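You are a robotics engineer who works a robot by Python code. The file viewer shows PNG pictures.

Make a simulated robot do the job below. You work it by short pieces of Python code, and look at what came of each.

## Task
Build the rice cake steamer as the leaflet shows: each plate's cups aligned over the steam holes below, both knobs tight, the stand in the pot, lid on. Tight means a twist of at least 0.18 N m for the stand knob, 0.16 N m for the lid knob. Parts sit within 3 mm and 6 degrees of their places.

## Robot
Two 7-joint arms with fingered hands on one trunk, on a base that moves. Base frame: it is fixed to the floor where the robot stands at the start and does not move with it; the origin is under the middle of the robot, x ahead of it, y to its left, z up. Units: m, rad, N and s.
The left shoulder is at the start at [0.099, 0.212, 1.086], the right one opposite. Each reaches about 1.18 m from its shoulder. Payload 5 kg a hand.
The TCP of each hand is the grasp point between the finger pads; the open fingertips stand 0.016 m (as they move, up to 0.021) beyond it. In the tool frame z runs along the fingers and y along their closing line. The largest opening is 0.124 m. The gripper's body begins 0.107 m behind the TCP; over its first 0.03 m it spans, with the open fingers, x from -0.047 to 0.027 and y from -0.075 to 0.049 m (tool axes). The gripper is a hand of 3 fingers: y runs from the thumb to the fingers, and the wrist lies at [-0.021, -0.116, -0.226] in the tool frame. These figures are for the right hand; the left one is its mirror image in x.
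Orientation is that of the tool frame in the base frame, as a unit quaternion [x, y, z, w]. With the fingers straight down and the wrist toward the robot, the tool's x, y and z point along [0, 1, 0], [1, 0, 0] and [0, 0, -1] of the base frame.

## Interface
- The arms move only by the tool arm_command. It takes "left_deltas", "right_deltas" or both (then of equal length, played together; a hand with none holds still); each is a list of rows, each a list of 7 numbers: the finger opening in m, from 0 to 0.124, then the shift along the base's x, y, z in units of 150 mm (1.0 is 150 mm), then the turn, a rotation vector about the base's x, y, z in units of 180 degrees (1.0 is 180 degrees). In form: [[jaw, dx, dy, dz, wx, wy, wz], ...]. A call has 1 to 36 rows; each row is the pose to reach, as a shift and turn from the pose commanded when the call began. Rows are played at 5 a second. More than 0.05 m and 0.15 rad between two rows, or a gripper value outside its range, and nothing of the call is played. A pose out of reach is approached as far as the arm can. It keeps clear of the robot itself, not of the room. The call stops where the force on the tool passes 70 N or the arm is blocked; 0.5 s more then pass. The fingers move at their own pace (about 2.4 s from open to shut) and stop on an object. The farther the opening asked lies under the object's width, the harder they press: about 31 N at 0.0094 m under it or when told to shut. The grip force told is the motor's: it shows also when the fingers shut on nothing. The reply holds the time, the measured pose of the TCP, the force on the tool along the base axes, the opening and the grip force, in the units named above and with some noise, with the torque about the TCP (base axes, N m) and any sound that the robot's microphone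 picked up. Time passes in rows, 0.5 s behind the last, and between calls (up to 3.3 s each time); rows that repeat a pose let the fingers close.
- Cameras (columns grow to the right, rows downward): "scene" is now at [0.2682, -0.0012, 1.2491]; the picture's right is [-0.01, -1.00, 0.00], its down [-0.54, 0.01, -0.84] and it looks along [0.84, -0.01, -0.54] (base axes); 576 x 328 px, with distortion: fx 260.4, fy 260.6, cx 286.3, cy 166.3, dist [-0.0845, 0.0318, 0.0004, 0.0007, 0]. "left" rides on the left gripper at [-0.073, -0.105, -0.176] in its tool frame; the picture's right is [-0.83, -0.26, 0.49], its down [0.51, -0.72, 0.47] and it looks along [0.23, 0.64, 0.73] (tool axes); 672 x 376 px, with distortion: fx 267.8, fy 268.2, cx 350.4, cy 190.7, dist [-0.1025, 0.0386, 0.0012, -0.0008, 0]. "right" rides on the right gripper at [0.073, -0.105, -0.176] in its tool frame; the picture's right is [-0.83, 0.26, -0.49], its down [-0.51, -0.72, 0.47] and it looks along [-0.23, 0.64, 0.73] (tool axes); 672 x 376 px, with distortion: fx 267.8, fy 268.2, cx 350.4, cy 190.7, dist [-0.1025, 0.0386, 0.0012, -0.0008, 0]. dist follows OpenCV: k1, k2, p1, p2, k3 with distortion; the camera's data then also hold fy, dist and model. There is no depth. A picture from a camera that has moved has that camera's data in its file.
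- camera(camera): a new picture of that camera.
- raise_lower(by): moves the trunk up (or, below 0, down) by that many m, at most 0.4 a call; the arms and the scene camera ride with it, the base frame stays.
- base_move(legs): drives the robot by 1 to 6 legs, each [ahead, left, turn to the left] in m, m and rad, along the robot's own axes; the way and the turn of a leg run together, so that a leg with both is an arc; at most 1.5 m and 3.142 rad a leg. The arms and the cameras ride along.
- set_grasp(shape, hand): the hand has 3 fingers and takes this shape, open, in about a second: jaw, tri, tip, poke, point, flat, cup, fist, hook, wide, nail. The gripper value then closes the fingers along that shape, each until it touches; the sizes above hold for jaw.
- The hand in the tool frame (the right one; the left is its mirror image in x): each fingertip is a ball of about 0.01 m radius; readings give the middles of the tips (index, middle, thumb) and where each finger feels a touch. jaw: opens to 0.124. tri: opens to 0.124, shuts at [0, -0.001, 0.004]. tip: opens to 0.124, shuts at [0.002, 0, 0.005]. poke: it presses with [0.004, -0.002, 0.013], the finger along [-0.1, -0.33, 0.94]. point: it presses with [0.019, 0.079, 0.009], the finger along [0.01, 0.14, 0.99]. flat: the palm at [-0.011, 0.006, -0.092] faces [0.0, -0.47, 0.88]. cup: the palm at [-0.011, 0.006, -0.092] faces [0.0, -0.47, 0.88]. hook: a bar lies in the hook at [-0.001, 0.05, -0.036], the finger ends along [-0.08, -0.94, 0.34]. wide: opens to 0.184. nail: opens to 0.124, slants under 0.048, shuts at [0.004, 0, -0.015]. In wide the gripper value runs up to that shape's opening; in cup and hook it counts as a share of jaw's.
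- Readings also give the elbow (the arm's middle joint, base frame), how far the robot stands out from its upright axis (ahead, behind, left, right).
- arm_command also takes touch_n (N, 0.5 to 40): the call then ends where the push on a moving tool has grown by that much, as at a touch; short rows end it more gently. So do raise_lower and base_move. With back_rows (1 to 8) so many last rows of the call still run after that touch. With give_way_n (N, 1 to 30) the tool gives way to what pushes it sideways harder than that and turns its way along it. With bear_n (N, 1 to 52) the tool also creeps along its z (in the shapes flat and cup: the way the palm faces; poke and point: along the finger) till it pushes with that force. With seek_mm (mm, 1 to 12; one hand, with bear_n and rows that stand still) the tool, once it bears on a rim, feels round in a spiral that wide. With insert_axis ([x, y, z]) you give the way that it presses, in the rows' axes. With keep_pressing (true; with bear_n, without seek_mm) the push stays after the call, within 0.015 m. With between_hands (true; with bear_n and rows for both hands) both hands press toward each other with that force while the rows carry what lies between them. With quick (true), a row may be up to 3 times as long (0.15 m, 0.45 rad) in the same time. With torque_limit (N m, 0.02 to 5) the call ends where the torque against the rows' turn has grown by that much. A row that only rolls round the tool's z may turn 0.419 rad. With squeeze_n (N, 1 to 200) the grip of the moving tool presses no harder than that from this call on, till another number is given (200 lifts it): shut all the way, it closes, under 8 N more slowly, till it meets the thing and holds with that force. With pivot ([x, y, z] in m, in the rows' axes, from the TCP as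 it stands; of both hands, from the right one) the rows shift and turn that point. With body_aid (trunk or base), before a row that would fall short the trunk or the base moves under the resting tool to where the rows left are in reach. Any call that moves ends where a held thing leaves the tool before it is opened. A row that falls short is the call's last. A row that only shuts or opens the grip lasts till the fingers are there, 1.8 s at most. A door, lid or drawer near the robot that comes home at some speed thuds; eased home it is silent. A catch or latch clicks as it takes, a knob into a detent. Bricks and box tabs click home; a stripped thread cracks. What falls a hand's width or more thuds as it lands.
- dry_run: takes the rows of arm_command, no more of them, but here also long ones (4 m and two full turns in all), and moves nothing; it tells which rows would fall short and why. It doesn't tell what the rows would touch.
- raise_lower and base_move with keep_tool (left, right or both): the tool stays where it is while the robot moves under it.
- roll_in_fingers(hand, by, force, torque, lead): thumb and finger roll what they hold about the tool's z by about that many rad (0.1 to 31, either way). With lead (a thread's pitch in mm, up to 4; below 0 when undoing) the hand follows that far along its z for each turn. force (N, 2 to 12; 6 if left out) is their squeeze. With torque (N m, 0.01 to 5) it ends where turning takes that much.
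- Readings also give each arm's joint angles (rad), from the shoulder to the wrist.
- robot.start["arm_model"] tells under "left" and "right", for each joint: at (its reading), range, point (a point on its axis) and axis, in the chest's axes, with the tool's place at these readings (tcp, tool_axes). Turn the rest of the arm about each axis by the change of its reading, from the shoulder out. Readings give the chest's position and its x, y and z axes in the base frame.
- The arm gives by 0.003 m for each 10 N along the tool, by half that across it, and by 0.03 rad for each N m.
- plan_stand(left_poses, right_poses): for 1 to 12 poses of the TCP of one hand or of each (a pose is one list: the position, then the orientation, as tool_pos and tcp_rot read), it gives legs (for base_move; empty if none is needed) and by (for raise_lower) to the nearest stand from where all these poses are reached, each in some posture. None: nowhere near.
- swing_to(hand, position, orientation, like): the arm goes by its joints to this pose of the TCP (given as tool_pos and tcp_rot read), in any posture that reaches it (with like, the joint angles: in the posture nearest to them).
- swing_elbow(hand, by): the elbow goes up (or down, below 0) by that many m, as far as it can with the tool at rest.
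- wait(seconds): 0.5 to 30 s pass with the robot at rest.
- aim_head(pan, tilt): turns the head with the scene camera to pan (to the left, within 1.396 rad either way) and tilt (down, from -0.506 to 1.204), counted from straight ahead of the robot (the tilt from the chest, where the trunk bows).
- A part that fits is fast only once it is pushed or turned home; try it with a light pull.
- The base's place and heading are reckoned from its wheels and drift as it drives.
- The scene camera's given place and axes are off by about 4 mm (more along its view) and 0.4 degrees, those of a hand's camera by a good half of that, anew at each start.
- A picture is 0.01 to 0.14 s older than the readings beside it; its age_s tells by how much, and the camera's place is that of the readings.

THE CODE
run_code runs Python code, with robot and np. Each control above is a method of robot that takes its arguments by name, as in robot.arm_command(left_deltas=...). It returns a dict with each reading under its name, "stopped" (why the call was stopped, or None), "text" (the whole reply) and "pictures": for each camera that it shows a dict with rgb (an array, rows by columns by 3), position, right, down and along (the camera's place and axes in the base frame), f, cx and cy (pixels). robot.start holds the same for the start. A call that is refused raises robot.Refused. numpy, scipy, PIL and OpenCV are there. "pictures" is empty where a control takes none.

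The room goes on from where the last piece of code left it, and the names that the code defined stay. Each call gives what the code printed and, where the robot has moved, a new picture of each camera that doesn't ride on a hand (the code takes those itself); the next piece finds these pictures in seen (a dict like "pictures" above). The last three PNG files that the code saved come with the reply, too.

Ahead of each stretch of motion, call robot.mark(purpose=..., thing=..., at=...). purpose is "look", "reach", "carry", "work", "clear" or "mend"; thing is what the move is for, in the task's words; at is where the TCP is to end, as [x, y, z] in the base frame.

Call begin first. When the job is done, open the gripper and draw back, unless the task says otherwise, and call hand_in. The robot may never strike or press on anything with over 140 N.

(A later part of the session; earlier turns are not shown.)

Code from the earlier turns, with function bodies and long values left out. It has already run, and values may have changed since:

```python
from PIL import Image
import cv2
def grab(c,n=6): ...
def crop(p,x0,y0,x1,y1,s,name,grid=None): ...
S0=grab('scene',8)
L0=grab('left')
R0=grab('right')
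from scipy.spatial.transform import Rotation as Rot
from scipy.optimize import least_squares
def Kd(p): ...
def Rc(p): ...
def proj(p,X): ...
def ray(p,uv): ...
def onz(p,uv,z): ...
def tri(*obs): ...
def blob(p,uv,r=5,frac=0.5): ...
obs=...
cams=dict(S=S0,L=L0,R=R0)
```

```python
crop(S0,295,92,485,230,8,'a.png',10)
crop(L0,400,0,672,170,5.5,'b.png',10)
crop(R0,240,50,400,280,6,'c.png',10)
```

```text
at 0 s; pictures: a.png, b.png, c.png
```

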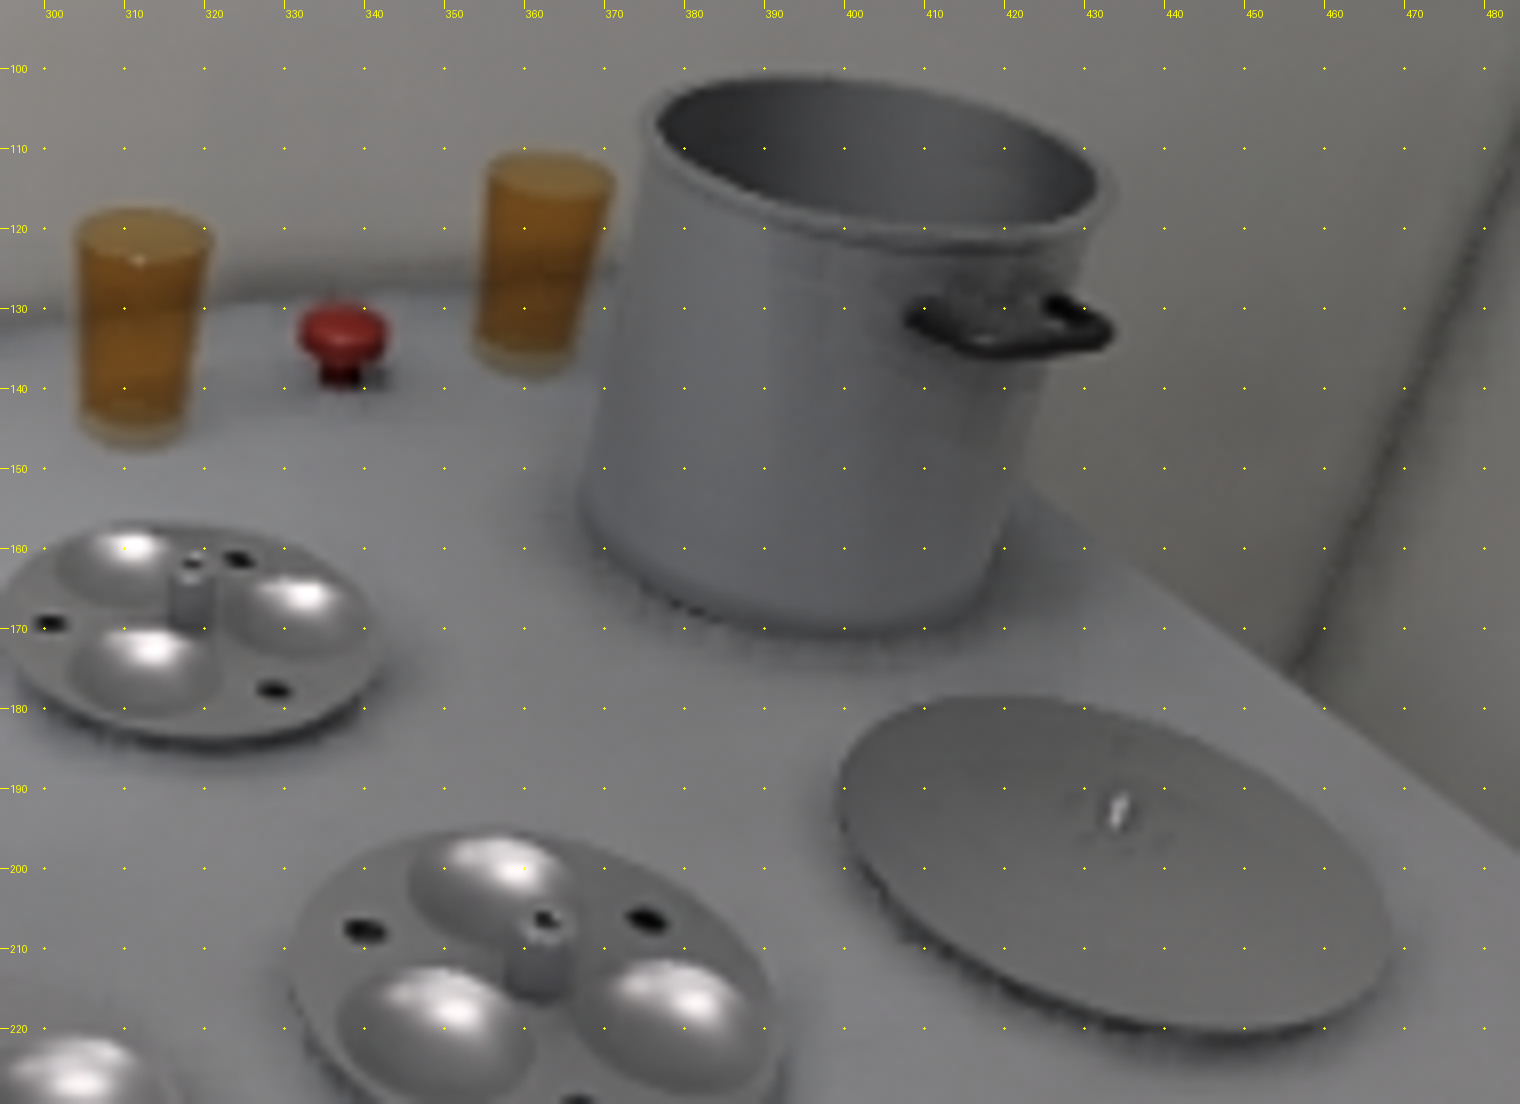

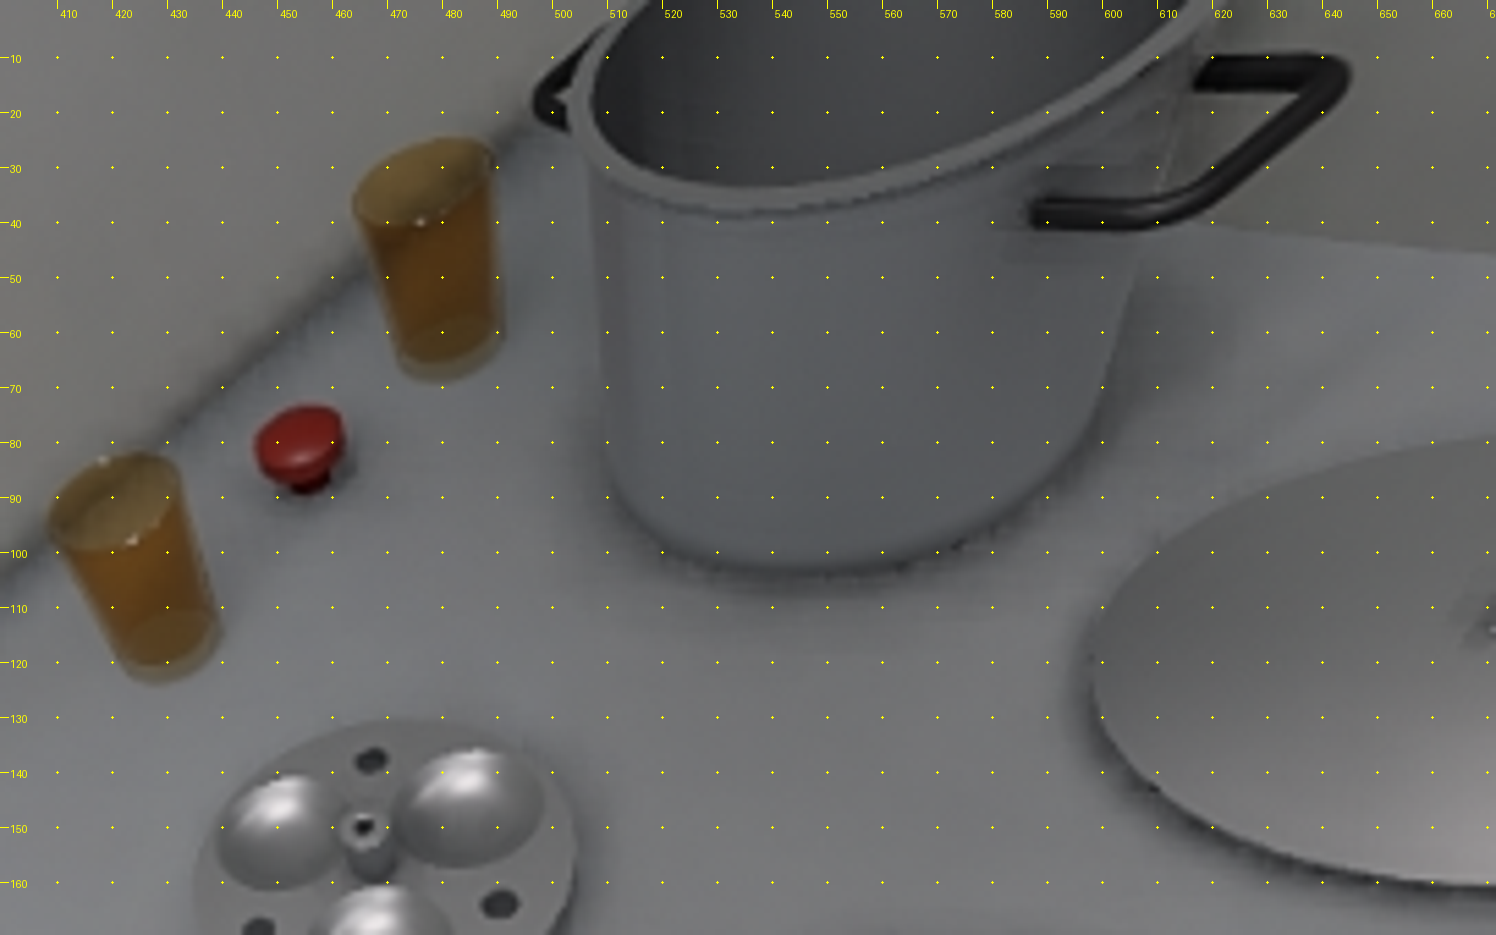

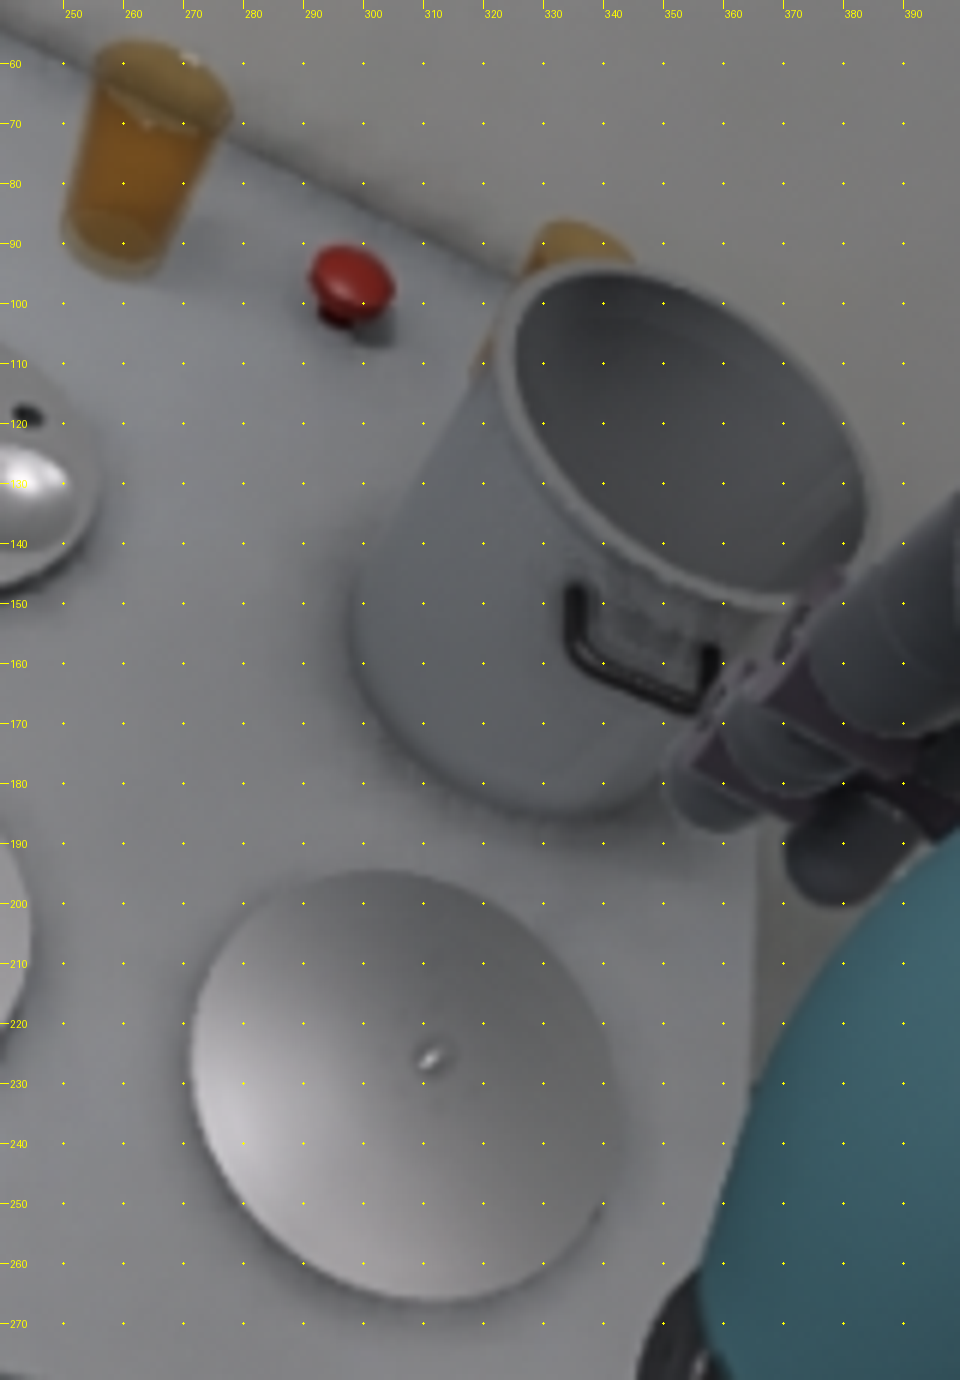

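```python
def fitcirc(obs,x0,fixz=None):
    def res(x):
        z=x[2] if fixz is None else fixz
        out=[]
        t=np.linspace(0,2*np.pi,1440)
        C=np.c_[x[0]+x[3]*np.cos(t),x[1]+x[3]*np.sin(t),np.full_like(t,z)]
        for p,uvs in obs:
            Q=onz(p,uvs,z); d=Q[:,:2]-x[:2]; n=np.linalg.norm(d,axis=1)
            Qc=np.c_[x[:2]+d/n[:,None]*x[3],np.full(len(n),z)]
            out+=list(np.sign(n-x[3])*np.linalg.norm(proj(p,Qc)-np.array(uvs),axis=1))
        return np.array(out)
    r=least_squares(res,x0,x_scale=0.001); return r.x,np.round(np.std(r.fun),2)
def px(x0,y0,s,pts): return [(x0+a/s-0.5,y0+b/s-0.5) for a,b in pts]
print('pot inner',fitcirc([(S0,px(295,92,8,[(656,122),(700,88),(800,77),(950,96),(1060,143),(1098,187),(1060,221),(950,230),(820,211),(710,175)])),
 (L0,px(400,0,5.5,[(590,100),(615,35),(640,160),(760,187),(900,168),(1050,108),(1170,15)])),
 (R0,px(240,50,6,[(514,355),(545,290),(620,271),(740,308),(830,395),(866,510),(770,594),(650,555),(550,455)]))],[0.95,-0.35,1.0,0.08]))
print('pot outer',fitcirc([(S0,px(295,92,8,[(642,122),(1113,190),(950,245),(800,222)])),
 (L0,px(400,0,5.5,[(566,105),(630,182),(760,211),(900,190),(1060,125)])),
 (R0,px(240,50,6,[(496,355),(620,258),(640,570),(760,612)]))],[0.95,-0.35,1.0,0.08]))
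print('lid',fitcirc([(S0,px(295,92,8,[(836,790),(880,722),(1000,694),(1150,720),(1300,795),(1393,930),(1340,1005),(1230,1030),(1080,1003),(920,920)])),
 (L0,px(400,0,5.5,[(1093,680),(1150,560),(1300,478),(1490,437),(1160,795),(1300,860),(1480,884)])),
 (R0,px(240,50,6,[(192,1060),(250,915),(375,870),(520,925),(627,1130),(570,1248),(435,1301),(270,1228)]))],[0.75,-0.35,0.83,0.08]))
print('stand base',fitcirc([(S0,px(195,100,7,[(251,385),(300,335),(400,314),(480,333),(512,375),(470,425),(370,448),(280,425)])),
 (L0,px(335,115,5,[(68,340),(110,250),(205,205),(270,235),(285,290),(240,375),(150,412),(90,395)])),
 (R0,px(5,0,5.5,[(756,270),(790,222),(860,208),(980,238),(1070,330),(1030,388),(950,402),(820,365)]))],[0.95,0.1,0.82,0.06]))
print('plateB',fitcirc([(S0,px(195,100,7,[(405,965),(470,1095),(640,1150),(810,1095),(877,970)])),
 (L0,px(335,115,5,[(580,870),(650,715),(800,664),(990,745),(1065,930),(990,1075),(850,1122),(660,1035)])),
 (R0,px(5,0,5.5,[(92,1010),(200,1150),(410,1194),(650,1130),(751,970),(680,835)]))],[0.65,0,0.83,0.07]))
print('rod top',tri((S0,px(195,100,7,[(360,90)])[0]),(L0,px(335,115,5,[(27,140)])[0])))
print('rod foot',tri((S0,px(195,100,7,[(381,340)])[0]),(L0,px(335,115,5,[(150,278)])[0]),(R0,px(5,0,5.5,[(922,262)])[0])))
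print('red',tri((S0,px(295,92,8,[(343,335)])[0]),(L0,px(400,0,5.5,[(300,445)])[0]),(R0,px(240,50,6,[(352,283)])[0])))
print('stud top',tri((S0,px(295,92,8,[(1122,795)])[0]),(R0,px(240,50,6,[(437,1052)])[0])))
print('leaflet corner',tri((S0,px(195,100,7,[(183,512)])[0]),(L0,px(335,115,5,[(112,557)])[0]),(R0,px(5,0,5.5,[(543,306)])[0])))
print('glass1 top',tri((S0,px(295,92,8,[(145,237)])[0]),(L0,px(400,0,5.5,[(114,500)])[0]),(R0,px(240,50,6,[(163,87)])[0])))
print('glass2 top',tri((S0,px(295,92,8,[(551,175)])[0]),(L0,px(400,0,5.5,[(424,181)])[0])))
crop(S0,55,155,215,295,8,'a.png',10)
crop(L0,220,290,420,376,7,'b.png',10)
```

```text
pot inner (array([ 0.9747, -0.3474,  0.9876,  0.0769]), np.float64(0.86))
pot outer (array([ 0.9752, -0.3475,  0.9847,  0.0841]), np.float64(0.95))
lid (array([ 0.7713, -0.381 ,  0.8295,  0.0835]), np.float64(1.02))
stand base (array([ 0.3263, -0.0994,  0.8315,  0.7032]), np.float64(10.43))
plateB (array([ 0.6532, -0.0043,  0.8282,  0.0709]), np.float64(0.94))
rod top (array([0.9946, 0.1086, 0.9733]), [array([-0.4, -0.1]), array([ 0.5, -0.3])])
rod foot (array([1.0108, 0.1112, 0.8454]), [array([-0.4, -0.1]), array([0.6, 0. ]), array([ 0.2, -0.2])])
red (array([ 1.1134, -0.1943,  0.8458]), [array([-0.5,  0.3]), array([ 0.6, -0.9]), array([-0.1, -0.1])])
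stud top (array([ 0.7692, -0.3802,  0.8535]), [array([-0.6, -0.5]), array([0.2, 0.9])])
leaflet corner (array([0.8957, 0.1828, 0.8257]), [array([-0.4,  0.5]), array([ 0.7, -1.1]), array([-1.1, -0.7])])
glass1 top (array([ 1.068 , -0.0971,  0.913 ]), [array([-0.5,  0.1]), array([ 0.7, -0.5]), array([ 0., -0.])])
glass2 top (array([ 1.1358, -0.2846,  0.9135]), [array([-0.6,  0.3]), array([ 0.7, -0.8])])
at 0 s; pictures: a.png, b.png
```

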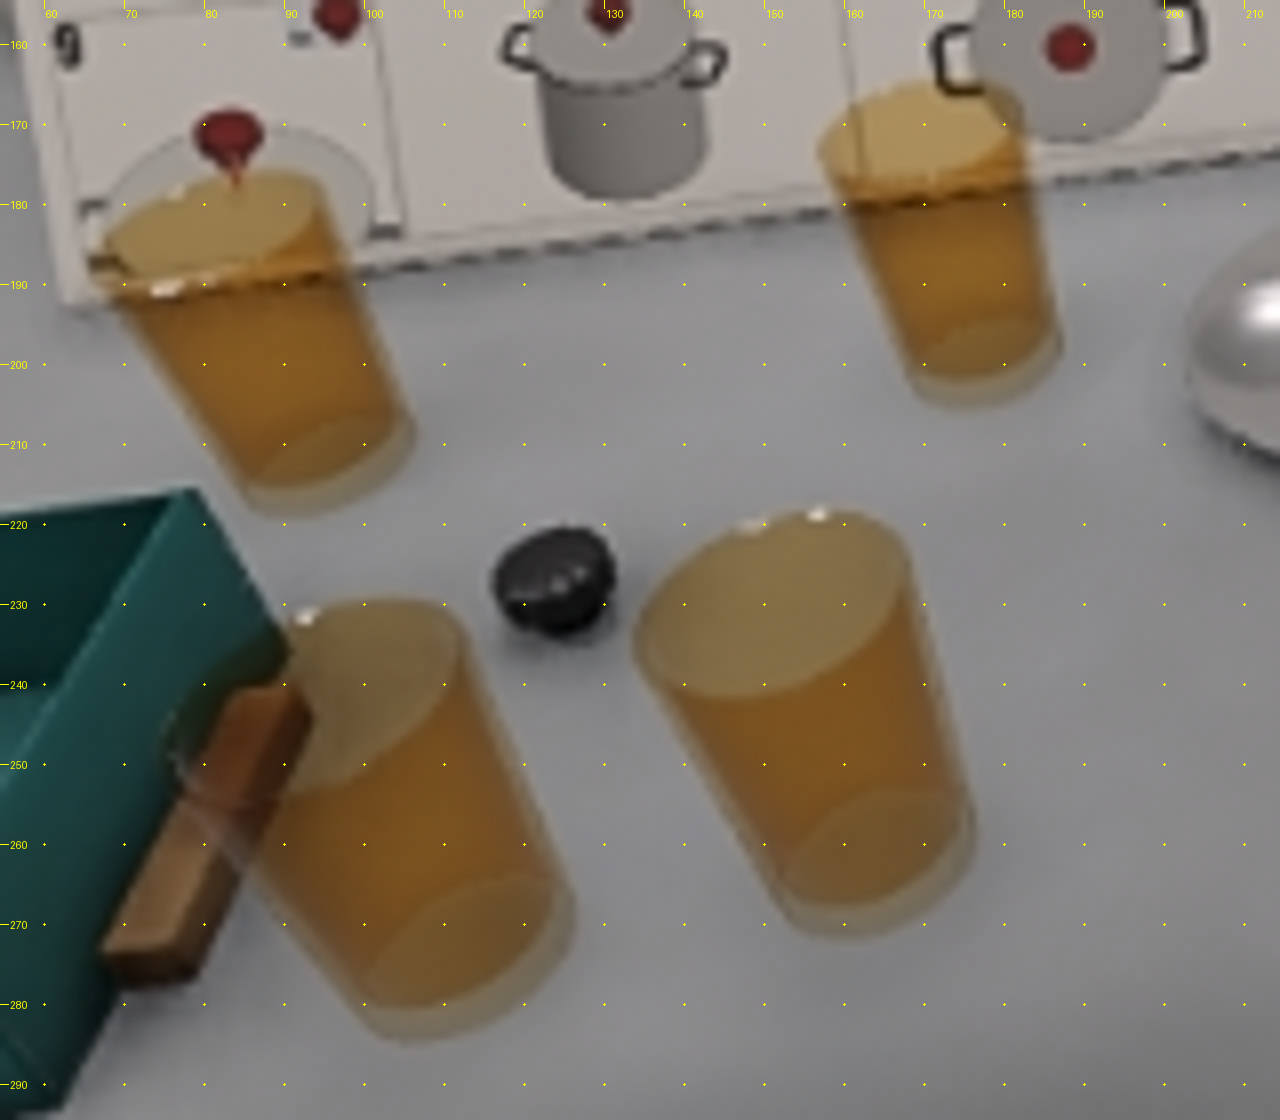

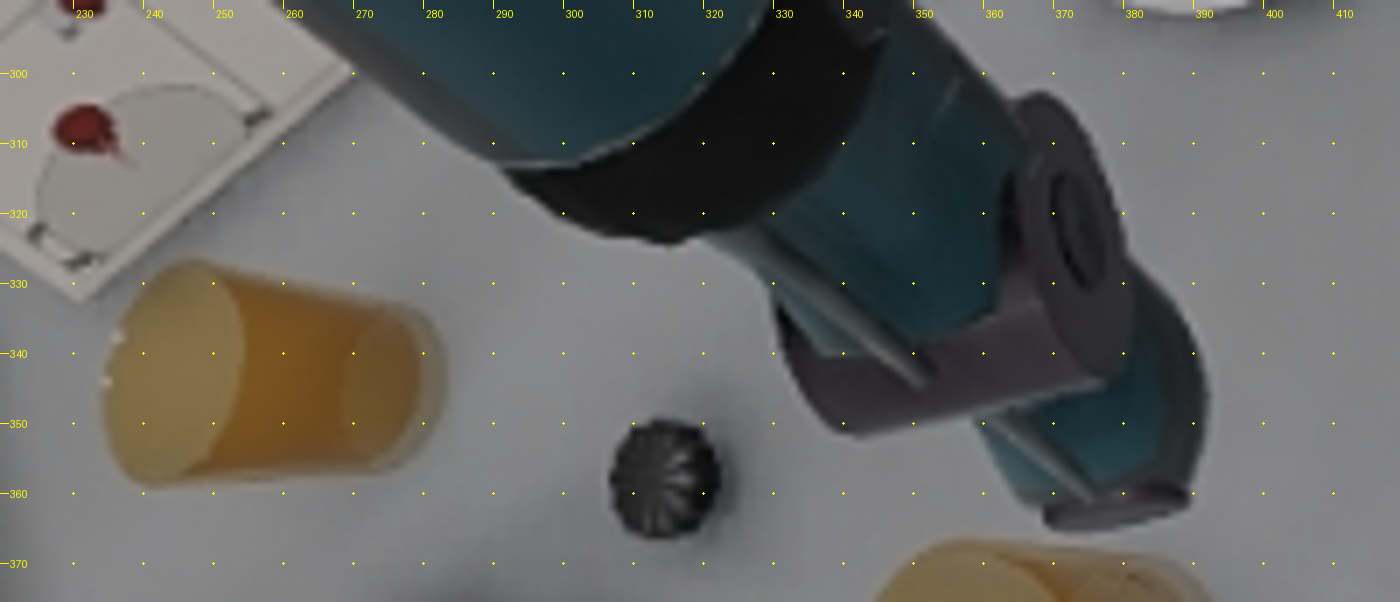

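```python
print('stand base',fitcirc([(S0,px(195,100,7,[(251,385),(300,335),(400,314),(480,333),(512,375),(470,425),(370,448),(280,425)])),
 (L0,px(335,115,5,[(68,340),(110,250),(205,205),(270,235),(285,290),(240,375),(150,412),(90,395)])),
 (R0,px(5,0,5.5,[(756,270),(790,222),(860,208),(980,238),(1070,330),(1030,388),(950,402),(820,365)]))],[1.011,0.111,0.825,0.055]))
print('black',tri((S0,px(55,155,8,[(554,577)])[0]),(L0,px(220,290,7,[(665,478)])[0])))
print('glassFL top',tri((S0,px(55,155,8,[(212,232)])[0]),(L0,px(220,290,7,[(174,373)])[0])))
G=onz(S0,px(55,155,8,[(212,232),(921,130),(773,604),(318,692)]),0.913);print(G)
print('rim r',onz(S0,px(55,155,8,[(633,635),(910,560),(830,510),(730,697)]),0.913))
for z in (0.818,0.822):
  print('glass bases',onz(S0,px(55,155,8,[(328,468),(985,362),(878,868),(465,965)]),z))
print('front edge',onz(S0,[(100/3,980/3),(700/3,875/3),(1200/3,765/3),(1558/3,682/3)],0.82))
print('back edge',onz(S0,[(680/3,420/3),(900/3,395/3),(1060/3,385/3),(20/3,500/3)],0.82))
print('right edge',onz(S0,[(1380/3,535/3),(1290/3,470/3)],0.82))
print('leaflet bottom',onz(S0,px(40,62,8,[(190,1050),(1447,888)]),0.822))
print('leaflet back corner',onz(R0,px(5,0,5.5,[(800,100)]),0.822))
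for z in (1.0,1.03,1.06): print('leaflet top',z,onz(S0,px(40,62,8,[(40,142),(1300,58)]),z))
def Rdown(yaw=0): # fingers down, wrist toward robot, yawed about base z (deg)
    return Rot.from_euler('z',yaw,degrees=True)*Rot.from_matrix(np.array([[0,1,0],[1,0,0],[0,0,-1.]]).T)
def pose(p,R): return list(map(float,p))+list(map(float,R.as_quat()))
r=robot.plan_stand(right_poses=[pose([1.011,0.111,1.02],Rdown(30)),pose([1.011,0.111,0.87],Rdown(30)),pose([1.113,-0.194,0.846],Rdown(0)),pose([0.975,-0.3475,1.18],Rdown(0)),pose([0.652,-0.004,0.85],Rdown(30))])
print(r)
print(robot.start['right_tcp_rot'],robot.start['right_tool_pos'])
```

```text
stand base (array([1.007 , 0.1104, 0.8259, 0.0606]), np.float64(0.5))
black (array([0.6675, 0.3501, 0.8394]), [array([0.3, 0.1]), array([-0.3,  0.1])])
glassFL top (array([0.7244, 0.4533, 0.9154]), [array([0.2, 0.1]), array([-0.2,  0.1])])
[[0.728  0.4573 0.913 ]
 [0.7778 0.2687 0.913 ]
 [0.5883 0.2334 0.913 ]
 [0.5619 0.3227 0.913 ]]
rim r [[0.5788 0.261  0.913 ]
 [0.6019 0.2072 0.913 ]
 [0.6179 0.2321 0.913 ]
 [0.5617 0.2316 0.913 ]]
glass bases [[0.734  0.466  0.818 ]
 [0.7851 0.2737 0.818 ]
 [0.5906 0.2361 0.818 ]
 [0.5616 0.3266 0.818 ]]
glass bases [[0.7297 0.4616 0.822 ]
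 [0.7803 0.2712 0.822 ]
 [0.5876 0.2339 0.822 ]
 [0.5588 0.3236 0.822 ]]
front edge [[ 0.4676  0.4027  0.82  ]
 [ 0.5295  0.0889  0.82  ]
 [ 0.6026 -0.2361  0.82  ]
 [ 0.6689 -0.548   0.82  ]]
back edge [[ 1.1202  0.2052  0.82  ]
 [ 1.1866 -0.0667  0.82  ]
 [ 1.2167 -0.282   0.82  ]
 [ 0.9498  0.8965  0.82  ]]
right edge [[ 0.8666 -0.52    0.82  ]
 [ 0.9921 -0.4891  0.82  ]]
leaflet bottom [[0.8099 0.6041 0.822 ]
 [0.9046 0.1847 0.822 ]]
leaflet back corner [[1.084  0.2263 0.822 ]]
leaflet top 1.0 [[1.3527 1.0043 1.    ]
 [1.477  0.362  1.    ]]
leaflet top 1.03 [[1.2221 0.8832 1.03  ]
 [1.3314 0.3183 1.03  ]]
leaflet top 1.06 [[1.0915 0.7621 1.06  ]
 [1.1858 0.2745 1.06  ]]
{'stopped': None, 'text': 'legs: [[0.15, 0.0, 0.0]]\nby: 0.1', 'legs': [[0.15, 0.0, 0.0]], 'by': 0.1, 'pictures': {}}
[0.707, 0.707, -0.001, 0.0] [0.5887, -0.3528, 1.1619]
at 0 s; pictures: scene
```

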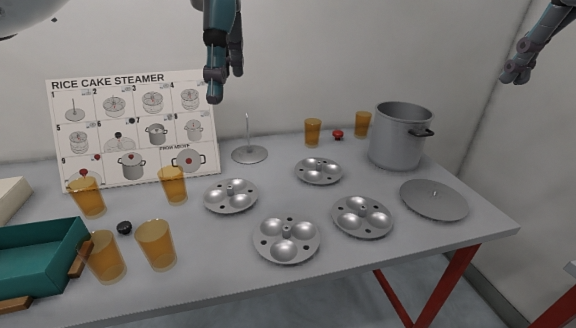

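```python
for z in (1.09,1.10,1.11): print('leaflet top',z,onz(S0,px(40,62,8,[(40,142),(1340,55)]),z))
RP=[pose([1.007,0.11,1.03],Rdown(30)),pose([1.007,0.11,0.87],Rdown(30)),pose([1.113,-0.194,0.846],Rdown(0)),pose([1.113,-0.194,1.05],Rdown(0)),
    pose([0.975,-0.3475,1.06],Rdown(50)),pose([0.975,-0.3475,1.02],Rdown(-50)),pose([0.652,-0.004,0.85],Rdown(30)),pose([0.77,-0.38,0.85],Rdown(0))]
LP=[pose([0.6675,0.35,0.84],Rdown(0)),pose([1.007,0.11,0.98],Rdown(20)),pose([1.007,0.11,0.98],Rdown(-70)),pose([0.975,-0.3475,1.18],Rdown(-40)),pose([0.975,-0.3475,0.98],Rdown(-40))]
print(robot.plan_stand(right_poses=RP)['text'])
print(robot.plan_stand(left_poses=LP)['text'])
print(robot.plan_stand(left_poses=LP[:3],right_poses=RP+[pose([0.975,-0.3475,1.18],Rdown(0)),pose([1.007,0.11,1.18],Rdown(30))])['text'])
print(robot.plan_stand(left_poses=LP,right_poses=RP)['text'])
for p in RP: print(p[:3],robot.plan_stand(right_poses=[p])['text'].replace('\n',' '))
for p in LP: print(p[:3],robot.plan_stand(left_poses=[p])['text'].replace('\n',' '))
r=robot.camera(camera='right'); print(r['text'])
```

```text
leaflet top 1.09 [[0.9609 0.641  1.09  ]
 [1.0439 0.2172 1.09  ]]
leaflet top 1.1 [[0.9173 0.6006 1.1   ]
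 [0.9952 0.2034 1.1   ]]
leaflet top 1.11 [[0.8738 0.5603 1.11  ]
 [0.9464 0.1897 1.11  ]]
legs: [[0.15, -0.15, 0.0], [0.0, 0.0, 0.262]]
by: 0.0
legs: [[0.225, -0.15, 0.0]]
by: 0.0
legs: [[0.225, 0.0, 0.0]]
by: 0.2
legs: [[0.225, -0.15, 0.0]]
by: 0.1
[1.007, 0.11, 1.03] legs: [[0.15, 0.0, 0.0]] by: 0.0
[1.007, 0.11, 0.87] legs: [[0.15, 0.0, 0.0]] by: 0.0
[1.113, -0.194, 0.846] legs: [[0.15, 0.0, 0.0]] by: -0.1
[1.113, -0.194, 1.05] legs: [[0.225, 0.0, 0.0]] by: 0.0
[0.975, -0.3475, 1.06] legs: [[0.15, 0.0, 0.0]] by: 0.0
[0.975, -0.3475, 1.02] legs: [[0.075, 0.0, 0.0]] by: 0.0
[0.652, -0.004, 0.85] legs: [] by: 0.0
[0.77, -0.38, 0.85] legs: [] by: 0.0
[0.6675, 0.35, 0.84] legs: [] by: 0.0
[1.007, 0.11, 0.98] legs: [[0.075, 0.0, 0.0]] by: 0.0
[1.007, 0.11, 0.98] legs: [[0.15, 0.0, 0.0]] by: 0.0
[0.975, -0.3475, 1.18] legs: [[0.225, -0.15, 0.0]] by: 0.0
[0.975, -0.3475, 0.98] legs: [[0.15, -0.15, 0.0]] by: 0.0
taken
at 0 s; pictures: scene
```

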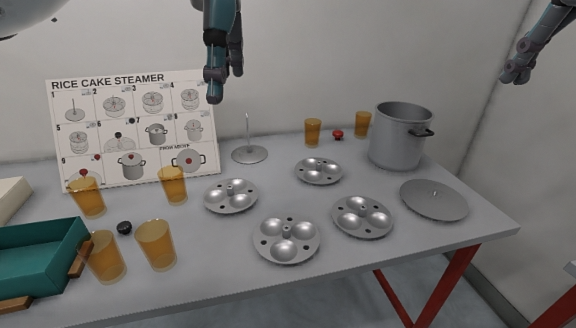

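```python
AM=robot.start['arm_model']
def fk(h,q):
    m=AM[h]; T=np.eye(4); pts=[];axs=[]
    for i in range(7):
        p=np.array(m['point'][i]); a=np.array(m['axis'][i]); a=a/np.linalg.norm(a)
        pts.append(T[:3,:3]@p+T[:3,3]); axs.append(T[:3,:3]@a)
        R=Rot.from_rotvec(a*(q[i]-m['at'][i])).as_matrix(); E=np.eye(4);E[:3,:3]=R;E[:3,3]=p-R@p; T=T@E
    return T[:3,:3]@np.array(m['tcp'])+T[:3,3], T[:3,:3]@np.array(m['tool_axes']).T, np.array(pts),np.array(axs)
def ik(h,P,R,cp,cR,q0,iters=150,center=0.03):
    lo,hi=np.array(AM[h]['range']).T; mid=(lo+hi)/2; half=(hi-lo)/2
    P=cR.T@(np.array(P)-cp); Rm=cR.T@R.as_matrix(); q=np.array(q0,float)
    for it in range(iters):
        p,Rr,pts,axs=fk(h,q); e=np.r_[P-p,0.3*Rot.from_matrix(Rm@Rr.T).as_rotvec()]
        J=np.r_[np.cross(axs,p-pts).T,0.3*axs.T]
        Ji=J.T@np.linalg.inv(J@J.T+1e-4*np.eye(6)); g=-((q-mid)/half)**5
        dq=Ji@e+(np.eye(7)-Ji@J)@g*(center*5 if it<iters-20 else 0)
        dq*=min(1,0.3/np.abs(dq).max()); q=np.clip(q+dq,lo,hi)
    p,Rr,pts,axs=fk(h,q)
    return q,np.linalg.norm(e),np.min(np.minimum(q-lo,hi-q)),cR@pts[3]+cp
cR0=np.array(robot.start['chest axes']).T; cp0=np.array(robot.start['chest position'])
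print(cR0@fk('right',AM['right']['at'])[0]+cp0)
tests=[('right',[1.007,0.11,1.04],30),('right',[1.007,0.11,0.87],30),('right',[1.113,-0.194,0.846],0),('right',[1.113,-0.194,1.08],0),('right',[0.975,-0.3475,1.02],50),('right',[0.975,-0.3475,1.02],-50),('right',[0.652,-0.004,0.85],30),('right',[0.77,-0.38,0.85],0),('right',[0.975,-0.3475,1.18],0),
('left',[0.6675,0.35,0.84],0),('left',[1.007,0.11,0.98],20),('left',[1.007,0.11,0.98],-70),('left',[0.975,-0.3475,1.18],-40),('left',[0.975,-0.3475,0.98],-40)]
for bx,by,bt,dz in [(0.2,-0.05,0,0.1),(0.2,-0.05,0,0.2),(0.22,-0.08,0.1,0.15),(0.22,-0.08,0,0.25)]:
    Rb=Rot.from_euler('z',bt).as_matrix(); cp=Rb@cp0+[bx,by,dz]; cR=Rb@cR0
    print('---',bx,by,bt,dz)
    for h,p,y in tests:
        q,e,m,el=ik(h,p,Rdown(y),cp,cR,AM[h]['at']); print(h,p,y,np.round(q,2),round(e,4),round(m,2),np.round(el,2))
```

```text
[ 0.5876 -0.3523  1.1608]
--- 0.2 -0.05 0 0.1
right [1.007, 0.11, 1.04] 30 [ 2.32  0.33 -1.56  1.61 -1.92  1.16 -2.29] 0.0 0.64 [ 0.76 -0.38  1.24]
right [1.007, 0.11, 0.87] 30 [ 2.18  0.31 -1.73  1.61 -2.13  0.98 -2.17] 0.0 0.72 [ 0.76 -0.38  1.17]
right [1.113, -0.194, 0.846] 0 [ 2.12  0.67 -1.68  1.55 -2.21  1.04 -2.05] 0.0 0.65 [ 0.69 -0.53  1.15]
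right [1.113, -0.194, 1.08] 0 [ 2.34  0.67 -1.52  1.54 -1.97  1.3  -2.22] 0.0 0.63 [ 0.69 -0.53  1.24]
right [0.975, -0.3475, 1.02] 50 [ 1.81  1.03 -0.91  1.73 -1.56  1.29 -3.  ] 0.1225 0.0 [ 0.56 -0.66  1.1 ]
right [0.975, -0.3475, 1.02] -50 [ 2.41  0.92 -1.71  1.92 -2.07  1.73 -1.33] 0.0 0.28 [ 0.61 -0.62  1.25]
right [0.652, -0.004, 0.85] 30 [ 2.04  0.59 -1.79  2.51 -2.54  1.46 -1.62] 0.0235 0.0 [ 0.71 -0.5   1.11]
right [0.77, -0.38, 0.85] 0 [ 1.21  1.45 -0.85  2.41 -2.4   1.12 -2.05] 0.0 0.1 [ 0.36 -0.73  1.13]
right [0.975, -0.3475, 1.18] 0 [ 2.36  1.04 -1.29  1.85 -1.85  1.5  -2.35] 0.0 0.51 [ 0.57 -0.66  1.24]
left [0.6675, 0.35, 0.84] 0 [ 1.52  1.81 -1.36  2.51 -2.5   0.81 -1.99] 0.0078 0.0 [0.24 0.64 1.24]
left [1.007, 0.11, 0.98] 20 [ 2.29  0.77 -1.64  1.89 -2.16  1.48 -1.64] 0.0 0.52 [0.66 0.47 1.22]
left [1.007, 0.11, 0.98] -70 [ 1.81  0.73 -0.92  1.57 -1.56  1.37 -3.  ] 0.1966 0.0 [0.65 0.46 1.06]
left [0.975, -0.3475, 1.18] -40 [ 2.45  0.05 -1.42  1.34 -1.75  1.25 -2.49] 0.0 0.46 [0.76 0.15 1.31]
left [0.975, -0.3475, 0.98] -40 [ 2.29  0.09 -1.64  1.46 -1.93  1.03 -2.33] 0.0 0.49 [0.78 0.17 1.23]
--- 0.2 -0.05 0 0.2
right [1.007, 0.11, 1.04] 30 [ 2.24  0.33 -1.67  1.62 -2.04  1.05 -2.21] 0.0 0.72 [ 0.76 -0.38  1.3 ]
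right [1.007, 0.11, 0.87] 30 [ 2.07  0.29 -1.8   1.54 -2.25  0.88 -2.11] 0.0 0.61 [ 0.76 -0.36  1.22]
right [1.113, -0.194, 0.846] 0 [ 2.01  0.63 -1.74  1.47 -2.31  0.92 -1.98] 0.0 0.55 [ 0.7  -0.51  1.2 ]
right [1.113, -0.194, 1.08] 0 [ 2.25  0.69 -1.59  1.58 -2.07  1.19 -2.15] 0.0 0.72 [ 0.69 -0.54  1.3 ]
right [0.975, -0.3475, 1.02] 50 [ 1.77  1.07 -1.08  1.73 -1.57  1.09 -3.  ] 0.1369 0.0 [ 0.54 -0.67  1.19]
right [0.975, -0.3475, 1.02] -50 [ 2.27  0.92 -1.75  1.92 -2.19  1.64 -1.25] 0.0 0.36 [ 0.62 -0.62  1.3 ]
right [0.652, -0.004, 0.85] 30 [ 1.8   0.61 -1.83  2.45 -2.8   1.41 -1.71] 0.0 0.06 [ 0.67 -0.51  1.11]
right [0.77, -0.38, 0.85] 0 [ 0.99  1.36 -0.83  2.32 -2.63  1.03 -2.01] 0.0 0.2 [ 0.37 -0.72  1.17]
right [0.975, -0.3475, 1.18] 0 [ 2.23  1.09 -1.34  1.93 -1.95  1.37 -2.29] 0.0 0.58 [ 0.55 -0.67  1.3 ]
left [0.6675, 0.35, 0.84] 0 [ 1.43  1.68 -1.52  2.42 -2.84  0.76 -1.79] 0.0 0.02 [0.29 0.64 1.3 ]
left [1.007, 0.11, 0.98] 20 [ 2.17  0.76 -1.71  1.88 -2.29  1.4  -1.57] 0.0 0.57 [0.67 0.47 1.27]
left [1.007, 0.11, 0.98] -70 [ 1.74  0.76 -1.04  1.55 -1.57  1.21 -3.  ] 0.2184 0.0 [0.64 0.47 1.14]
left [0.975, -0.3475, 1.18] -40 [ 2.37  0.08 -1.53  1.43 -1.83  1.14 -2.41] 0.0 0.48 [0.77 0.17 1.37]
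left [0.975, -0.3475, 0.98] -40 [ 2.2   0.07 -1.75  1.45 -2.04  0.93 -2.27] 0.0 0.48 [0.78 0.16 1.28]
--- 0.22 -0.08 0.1 0.15
right [1.007, 0.11, 1.04] 30 [ 2.28  0.42 -1.61  1.71 -2.03  1.16 -2.16] 0.0 0.69 [ 0.8  -0.39  1.27]
right [1.007, 0.11, 0.87] 30 [ 2.11  0.39 -1.75  1.67 -2.25  1.   -2.05] 0.0 0.61 [ 0.81 -0.38  1.19]
right [1.113, -0.194, 0.846] 0 [ 2.03  0.78 -1.67  1.64 -2.32  1.05 -1.93] 0.0 0.54 [ 0.73 -0.55  1.17]
right [1.113, -0.194, 1.08] 0 [ 2.28  0.81 -1.53  1.69 -2.05  1.31 -2.1 ] 0.0 0.69 [ 0.73 -0.56  1.26]
right [0.975, -0.3475, 1.02] 50 [ 1.71  1.22 -0.95  1.87 -1.56  1.13 -3.  ] 0.1019 0.0 [ 0.56 -0.7   1.16]
right [0.975, -0.3475, 1.02] -50 [ 2.34  1.04 -1.71  2.04 -2.12  1.76 -1.22] 0.0 0.25 [ 0.65 -0.65  1.27]
right [0.652, -0.004, 0.85] 30 [ 1.98  0.57 -1.9   2.51 -2.7   1.52 -1.49] 0.0214 0.0 [ 0.77 -0.47  1.13]
right [0.77, -0.38, 0.85] 0 [ 0.86  1.55 -0.72  2.47 -2.62  1.04 -1.81] 0.0 0.05 [ 0.42 -0.75  1.21]
right [0.975, -0.3475, 1.18] 0 [ 2.26  1.19 -1.25  2.01 -1.9   1.5  -2.25] 0.0 0.5 [ 0.59 -0.69  1.26]
left [0.6675, 0.35, 0.84] 0 [ 1.41  1.7  -1.34  2.44 -2.61  0.75 -2.01] 0.0 0.07 [0.24 0.62 1.26]
left [1.007, 0.11, 0.98] 20 [ 2.24  0.71 -1.68  1.89 -2.22  1.42 -1.63] 0.0 0.59 [0.65 0.46 1.25]
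left [1.007, 0.11, 0.98] -70 [ 1.79  0.67 -0.99  1.55 -1.56  1.32 -3.  ] 0.2181 0.0 [0.64 0.45 1.09]
left [0.975, -0.3475, 1.18] -40 [ 2.41  0.02 -1.46  1.43 -1.77  1.19 -2.45] 0.0 0.42 [0.77 0.16 1.34]
left [0.975, -0.3475, 0.98] -40 [ 2.25  0.03 -1.69  1.5  -1.98  0.97 -2.3 ] 0.0 0.43 [0.78 0.17 1.26]
--- 0.22 -0.08 0 0.25
right [1.007, 0.11, 1.04] 30 [ 2.2   0.27 -1.72  1.63 -2.13  1.03 -2.12] 0.0 0.67 [ 0.79 -0.39  1.33]
right [1.007, 0.11, 0.87] 30 [ 2.01  0.22 -1.83  1.5  -2.34  0.87 -2.03] 0.0 0.52 [ 0.78 -0.36  1.24]
right [1.113, -0.194, 0.846] 0 [ 1.96  0.59 -1.76  1.47 -2.41  0.92 -1.88] 0.0 0.46 [ 0.72 -0.53  1.23]
right [1.113, -0.194, 1.08] 0 [ 2.2   0.66 -1.63  1.63 -2.14  1.17 -2.04] 0.0 0.72 [ 0.72 -0.56  1.33]
right [0.975, -0.3475, 1.02] 50 [ 1.88  1.1  -1.35  1.8  -1.58  0.91 -3.  ] 0.114 0.0 [ 0.56 -0.7   1.27]
right [0.975, -0.3475, 1.02] -50 [ 2.23  0.88 -1.81  1.96 -2.23  1.63 -1.14] 0.0 0.38 [ 0.65 -0.64  1.34]
right [0.652, -0.004, 0.85] 30 [ 1.84  0.48 -2.01  2.37 -2.86  1.4  -1.54] 0.0111 0.0 [ 0.72 -0.48  1.17]
right [0.77, -0.38, 0.85] 0 [ 0.85  1.25 -0.8   2.31 -2.78  1.07 -1.98] 0.0 0.08 [ 0.38 -0.74  1.17]
right [0.975, -0.3475, 1.18] 0 [ 2.18  1.09 -1.39  2.02 -2.03  1.34 -2.18] 0.0 0.49 [ 0.57 -0.7   1.34]
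left [0.6675, 0.35, 0.84] 0 [ 1.81  1.69 -2.01  2.33 -2.86  0.67 -1.75] 0.0389 0.0 [0.29 0.61 1.33]
left [1.007, 0.11, 0.98] 20 [ 2.09  0.83 -1.71  1.92 -2.38  1.36 -1.55] 0.0 0.48 [0.66 0.46 1.29]
left [1.007, 0.11, 0.98] -70 [ 1.66  0.82 -1.03  1.58 -1.57  1.16 -3.  ] 0.2365 0.0 [0.63 0.46 1.17]
left [0.975, -0.3475, 1.18] -40 [ 2.33  0.16 -1.58  1.57 -1.9   1.11 -2.33] 0.0 0.56 [0.79 0.17 1.4 ]
left [0.975, -0.3475, 0.98] -40 [ 2.15  0.14 -1.79  1.54 -2.14  0.9  -2.19] 0.0 0.54 [0.8  0.16 1.3 ]
at 0 s; pictures: none, as the robot has not moved
```

```python
tests=[('right',[1.007,0.11,1.04],40),('right',[1.007,0.11,0.87],40),('right',[1.113,-0.194,0.846],0),('right',[1.113,-0.194,1.08],0),('right',[0.975,-0.3475,1.02],20),('right',[0.975,-0.3475,1.02],-90),('right',[0.652,-0.004,0.85],30),('right',[0.77,-0.38,0.85],0),('right',[0.975,-0.3475,1.18],0),
('left',[0.6675,0.35,0.84],0),('left',[1.007,0.11,0.98],70),('left',[1.007,0.11,0.98],-30),('left',[0.975,-0.3475,1.18],-40),('left',[0.975,-0.3475,0.98],-40)]
for bx,by,bt,dz in [(0,0,0,0),(0.14,-0.06,0,0.1),(0.15,-0.08,0,0.15)]:
    Rb=Rot.from_euler('z',bt).as_matrix(); cp=Rb@cp0+[bx,by,dz]; cR=Rb@cR0
    print('---',bx,by,bt,dz)
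    for h,p,y in tests:
        q,e,m,el=ik(h,p,Rdown(y),cp,cR,AM[h]['at']); print(h,p,y,np.round(q,2),round(e,4),round(m,2),np.round(el,2))
def rows_to(p0,R0_,p1,R1,j): return [[j,*((np.array(p1)-p0)/0.15),*((R1*R0_.inv()).as_rotvec()/np.pi)]]
r=robot.dry_run(right_deltas=rows_to(np.array(robot.start['right_tool_pos']),Rdown(0),[1.007,0.11,1.03],Rdown(30),0.05)); print(r['text'])
r=robot.dry_run(right_deltas=rows_to(np.array(robot.start['right_tool_pos']),Rdown(0),[1.113,-0.194,0.85],Rdown(0),0.05)); print(r['text'])
```

```text
--- 0 0 0 0
right [1.007, 0.11, 1.04] 40 [ 2.35  0.09 -1.4   0.74 -1.58  1.16 -3.  ] 0.0533 0.0 [ 0.57 -0.22  1.16]
right [1.007, 0.11, 0.87] 40 [ 2.2   0.15 -1.55  0.87 -1.6   0.94 -3.  ] 0.0332 0.0 [ 0.58 -0.25  1.09]
right [1.113, -0.194, 0.846] 0 [ 2.2   0.3  -1.62  0.62 -1.77  0.93 -2.75] 0.0 0.26 [ 0.57 -0.32  1.08]
right [1.113, -0.194, 1.08] 0 [ 2.44  0.09 -1.51  0.18 -1.67  1.17 -3.  ] 0.0185 0.0 [ 0.56 -0.22  1.2 ]
right [0.975, -0.3475, 1.02] 20 [ 2.31  0.78 -1.4   1.13 -1.61  1.19 -3.  ] 0.0405 0.0 [ 0.46 -0.52  1.13]
right [0.975, -0.3475, 1.02] -90 [ 2.52  0.4  -1.91  0.84 -1.83  1.84 -1.28] 0.0 0.17 [ 0.53 -0.37  1.21]
right [0.652, -0.004, 0.85] 30 [ 2.16  0.76 -1.55  2.2  -2.14  1.21 -2.13] 0.0 0.31 [ 0.47 -0.51  1.07]
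right [0.77, -0.38, 0.85] 0 [ 2.01  1.23 -1.36  1.92 -2.05  1.13 -2.37] 0.0 0.59 [ 0.29 -0.65  1.06]
right [0.975, -0.3475, 1.18] 0 [ 2.52  0.67 -1.4   1.01 -1.77  1.41 -2.8 ] 0.0 0.2 [ 0.47 -0.48  1.22]
left [0.6675, 0.35, 0.84] 0 [ 1.87  1.36 -1.26  2.2  -2.13  1.18 -2.22] 0.0 0.31 [0.23 0.67 1.05]
left [1.007, 0.11, 0.98] 70 [ 2.45  0.12 -1.86  0.76 -1.85  1.73 -1.36] 0.0 0.28 [0.57 0.23 1.19]
left [1.007, 0.11, 0.98] -30 [ 2.29  0.48 -1.46  1.07 -1.62  1.1  -3.  ] 0.0179 0.0 [0.54 0.4  1.13]
left [0.975, -0.3475, 1.18] -40 [ 2.51 -0.28 -1.32  0.33 -1.62  1.24 -2.89] 0.1398 0.11 [0.52 0.05 1.23]
left [0.975, -0.3475, 0.98] -40 [ 2.32 -0.36 -1.46  0.33 -1.59  1.05 -3.  ] 0.1548 0.0 [0.53 0.01 1.14]
--- 0.14 -0.06 0 0.1
right [1.007, 0.11, 1.04] 40 [ 2.3   0.26 -1.55  1.38 -1.77  1.05 -2.65] 0.0 0.35 [ 0.71 -0.36  1.23]
right [1.007, 0.11, 0.87] 40 [ 2.19  0.25 -1.75  1.37 -1.89  0.82 -2.56] 0.0 0.45 [ 0.71 -0.36  1.17]
right [1.113, -0.194, 0.846] 0 [ 2.14  0.56 -1.72  1.33 -2.12  0.96 -2.15] 0.0 0.74 [ 0.66 -0.49  1.15]
right [1.113, -0.194, 1.08] 0 [ 2.35  0.56 -1.56  1.32 -1.93  1.23 -2.32] 0.0 0.62 [ 0.66 -0.5   1.25]
right [0.975, -0.3475, 1.02] 20 [ 2.17  1.03 -1.41  1.73 -1.8   1.11 -2.75] 0.0 0.25 [ 0.52 -0.66  1.18]
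right [0.975, -0.3475, 1.02] -90 [ 2.54  0.63 -1.97  1.51 -1.73  1.87 -0.79] 0.0 0.14 [ 0.63 -0.52  1.31]
right [0.652, -0.004, 0.85] 30 [ 2.03  0.61 -1.72  2.42 -2.49  1.37 -1.74] 0.0 0.09 [ 0.65 -0.51  1.11]
right [0.77, -0.38, 0.85] 0 [ 1.57  1.34 -1.16  2.28 -2.36  1.14 -2.08] 0.0 0.23 [ 0.36 -0.73  1.11]
right [0.975, -0.3475, 1.18] 0 [ 2.38  0.94 -1.35  1.69 -1.86  1.45 -2.41] 0.0 0.56 [ 0.54 -0.64  1.25]
left [0.6675, 0.35, 0.84] 0 [ 1.36  1.71 -1.13  2.4  -2.4   0.83 -2.06] 0.0 0.11 [0.23 0.63 1.22]
left [1.007, 0.11, 0.98] 70 [ 2.46  0.48 -1.92  1.5  -1.85  1.75 -0.96] 0.0 0.26 [0.67 0.34 1.29]
left [1.007, 0.11, 0.98] -30 [ 2.19  0.83 -1.51  1.64 -1.78  1.   -2.8 ] 0.0 0.2 [0.59 0.48 1.18]
left [0.975, -0.3475, 1.18] -40 [ 2.44  0.02 -1.43  1.16 -1.71  1.22 -2.64] 0.0 0.36 [0.7  0.13 1.3 ]
left [0.975, -0.3475, 0.98] -40 [ 2.28  0.06 -1.64  1.29 -1.85  0.98 -2.49] 0.0 0.46 [0.72 0.15 1.22]
--- 0.15 -0.08 0 0.15
right [1.007, 0.11, 1.04] 40 [ 2.28  0.24 -1.62  1.4  -1.82  0.99 -2.58] 0.0 0.42 [ 0.72 -0.37  1.27]
right [1.007, 0.11, 0.87] 40 [ 2.15  0.21 -1.8   1.35 -1.95  0.76 -2.49] 0.0 0.51 [ 0.72 -0.36  1.2 ]
right [1.113, -0.194, 0.846] 0 [ 2.09  0.53 -1.75  1.32 -2.19  0.93 -2.07] 0.0 0.68 [ 0.68 -0.5   1.18]
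right [1.113, -0.194, 1.08] 0 [ 2.31  0.56 -1.59  1.38 -1.98  1.19 -2.24] 0.0 0.66 [ 0.67 -0.51  1.28]
right [0.975, -0.3475, 1.02] 20 [ 2.14  1.03 -1.47  1.78 -1.87  1.03 -2.67] 0.0 0.33 [ 0.53 -0.68  1.22]
right [0.975, -0.3475, 1.02] -90 [ 2.49  0.61 -1.98  1.55 -1.74  1.84 -0.71] 0.0 0.17 [ 0.65 -0.54  1.34]
right [0.652, -0.004, 0.85] 30 [ 1.96  0.54 -1.79  2.38 -2.61  1.37 -1.7 ] 0.0 0.13 [ 0.66 -0.51  1.13]
right [0.77, -0.38, 0.85] 0 [ 1.48  1.3  -1.18  2.28 -2.5   1.13 -2.01] 0.0 0.23 [ 0.38 -0.74  1.14]
right [0.975, -0.3475, 1.18] 0 [ 2.33  0.95 -1.38  1.77 -1.91  1.4  -2.33] 0.0 0.61 [ 0.55 -0.66  1.28]
left [0.6675, 0.35, 0.84] 0 [ 1.39  1.7  -1.29  2.35 -2.54  0.73 -2.  ] 0.0 0.16 [0.24 0.61 1.26]
left [1.007, 0.11, 0.98] 70 [ 2.4   0.52 -1.92  1.54 -1.91  1.71 -0.93] 0.0 0.29 [0.67 0.34 1.31]
left [1.007, 0.11, 0.98] -30 [ 2.16  0.87 -1.57  1.67 -1.81  0.92 -2.8 ] 0.0 0.2 [0.58 0.48 1.22]
left [0.975, -0.3475, 1.18] -40 [ 2.39  0.09 -1.48  1.29 -1.75  1.17 -2.57] 0.0 0.43 [0.72 0.14 1.33]
left [0.975, -0.3475, 0.98] -40 [ 2.24  0.11 -1.7   1.37 -1.91  0.93 -2.43] 0.0 0.51 [0.73 0.15 1.25]
every row is in reach
right fingertips at the last pose, as now bent (base frame): [[1.063, 0.153, 1.025], [1.077, 0.132, 1.024], [0.944, 0.074, 1.027]]
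every row is in reach
right fingertips at the last pose, as now bent (base frame): [[1.183, -0.185, 0.845], [1.184, -0.21, 0.844], [1.04, -0.194, 0.847]]
at 0 s; pictures: scene
```

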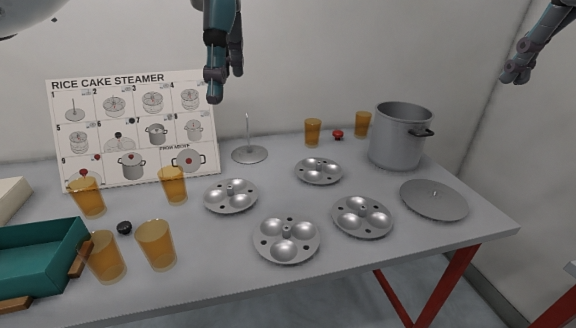

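```python
print(tri((S0,(1692/3,803/3)),(R0,(722/2,706/2))))
print(tri((S0,(1560/3,682/3)),(R0,(735/2,610/2))))
crop(R0,250,280,560,376,5,'a.png',10)
crop(S0,440,200,576,328,6,'b.png',10)
```

```text
(array([ 0.5938, -0.6059,  0.7761]), [array([-1.6, -0.7]), array([0.4, 1.2])])
(array([ 0.6915, -0.5819,  0.7952]), [array([0.4, 0.2]), array([-0.1, -0.4])])
at 0 s; pictures: a.png, b.png
```

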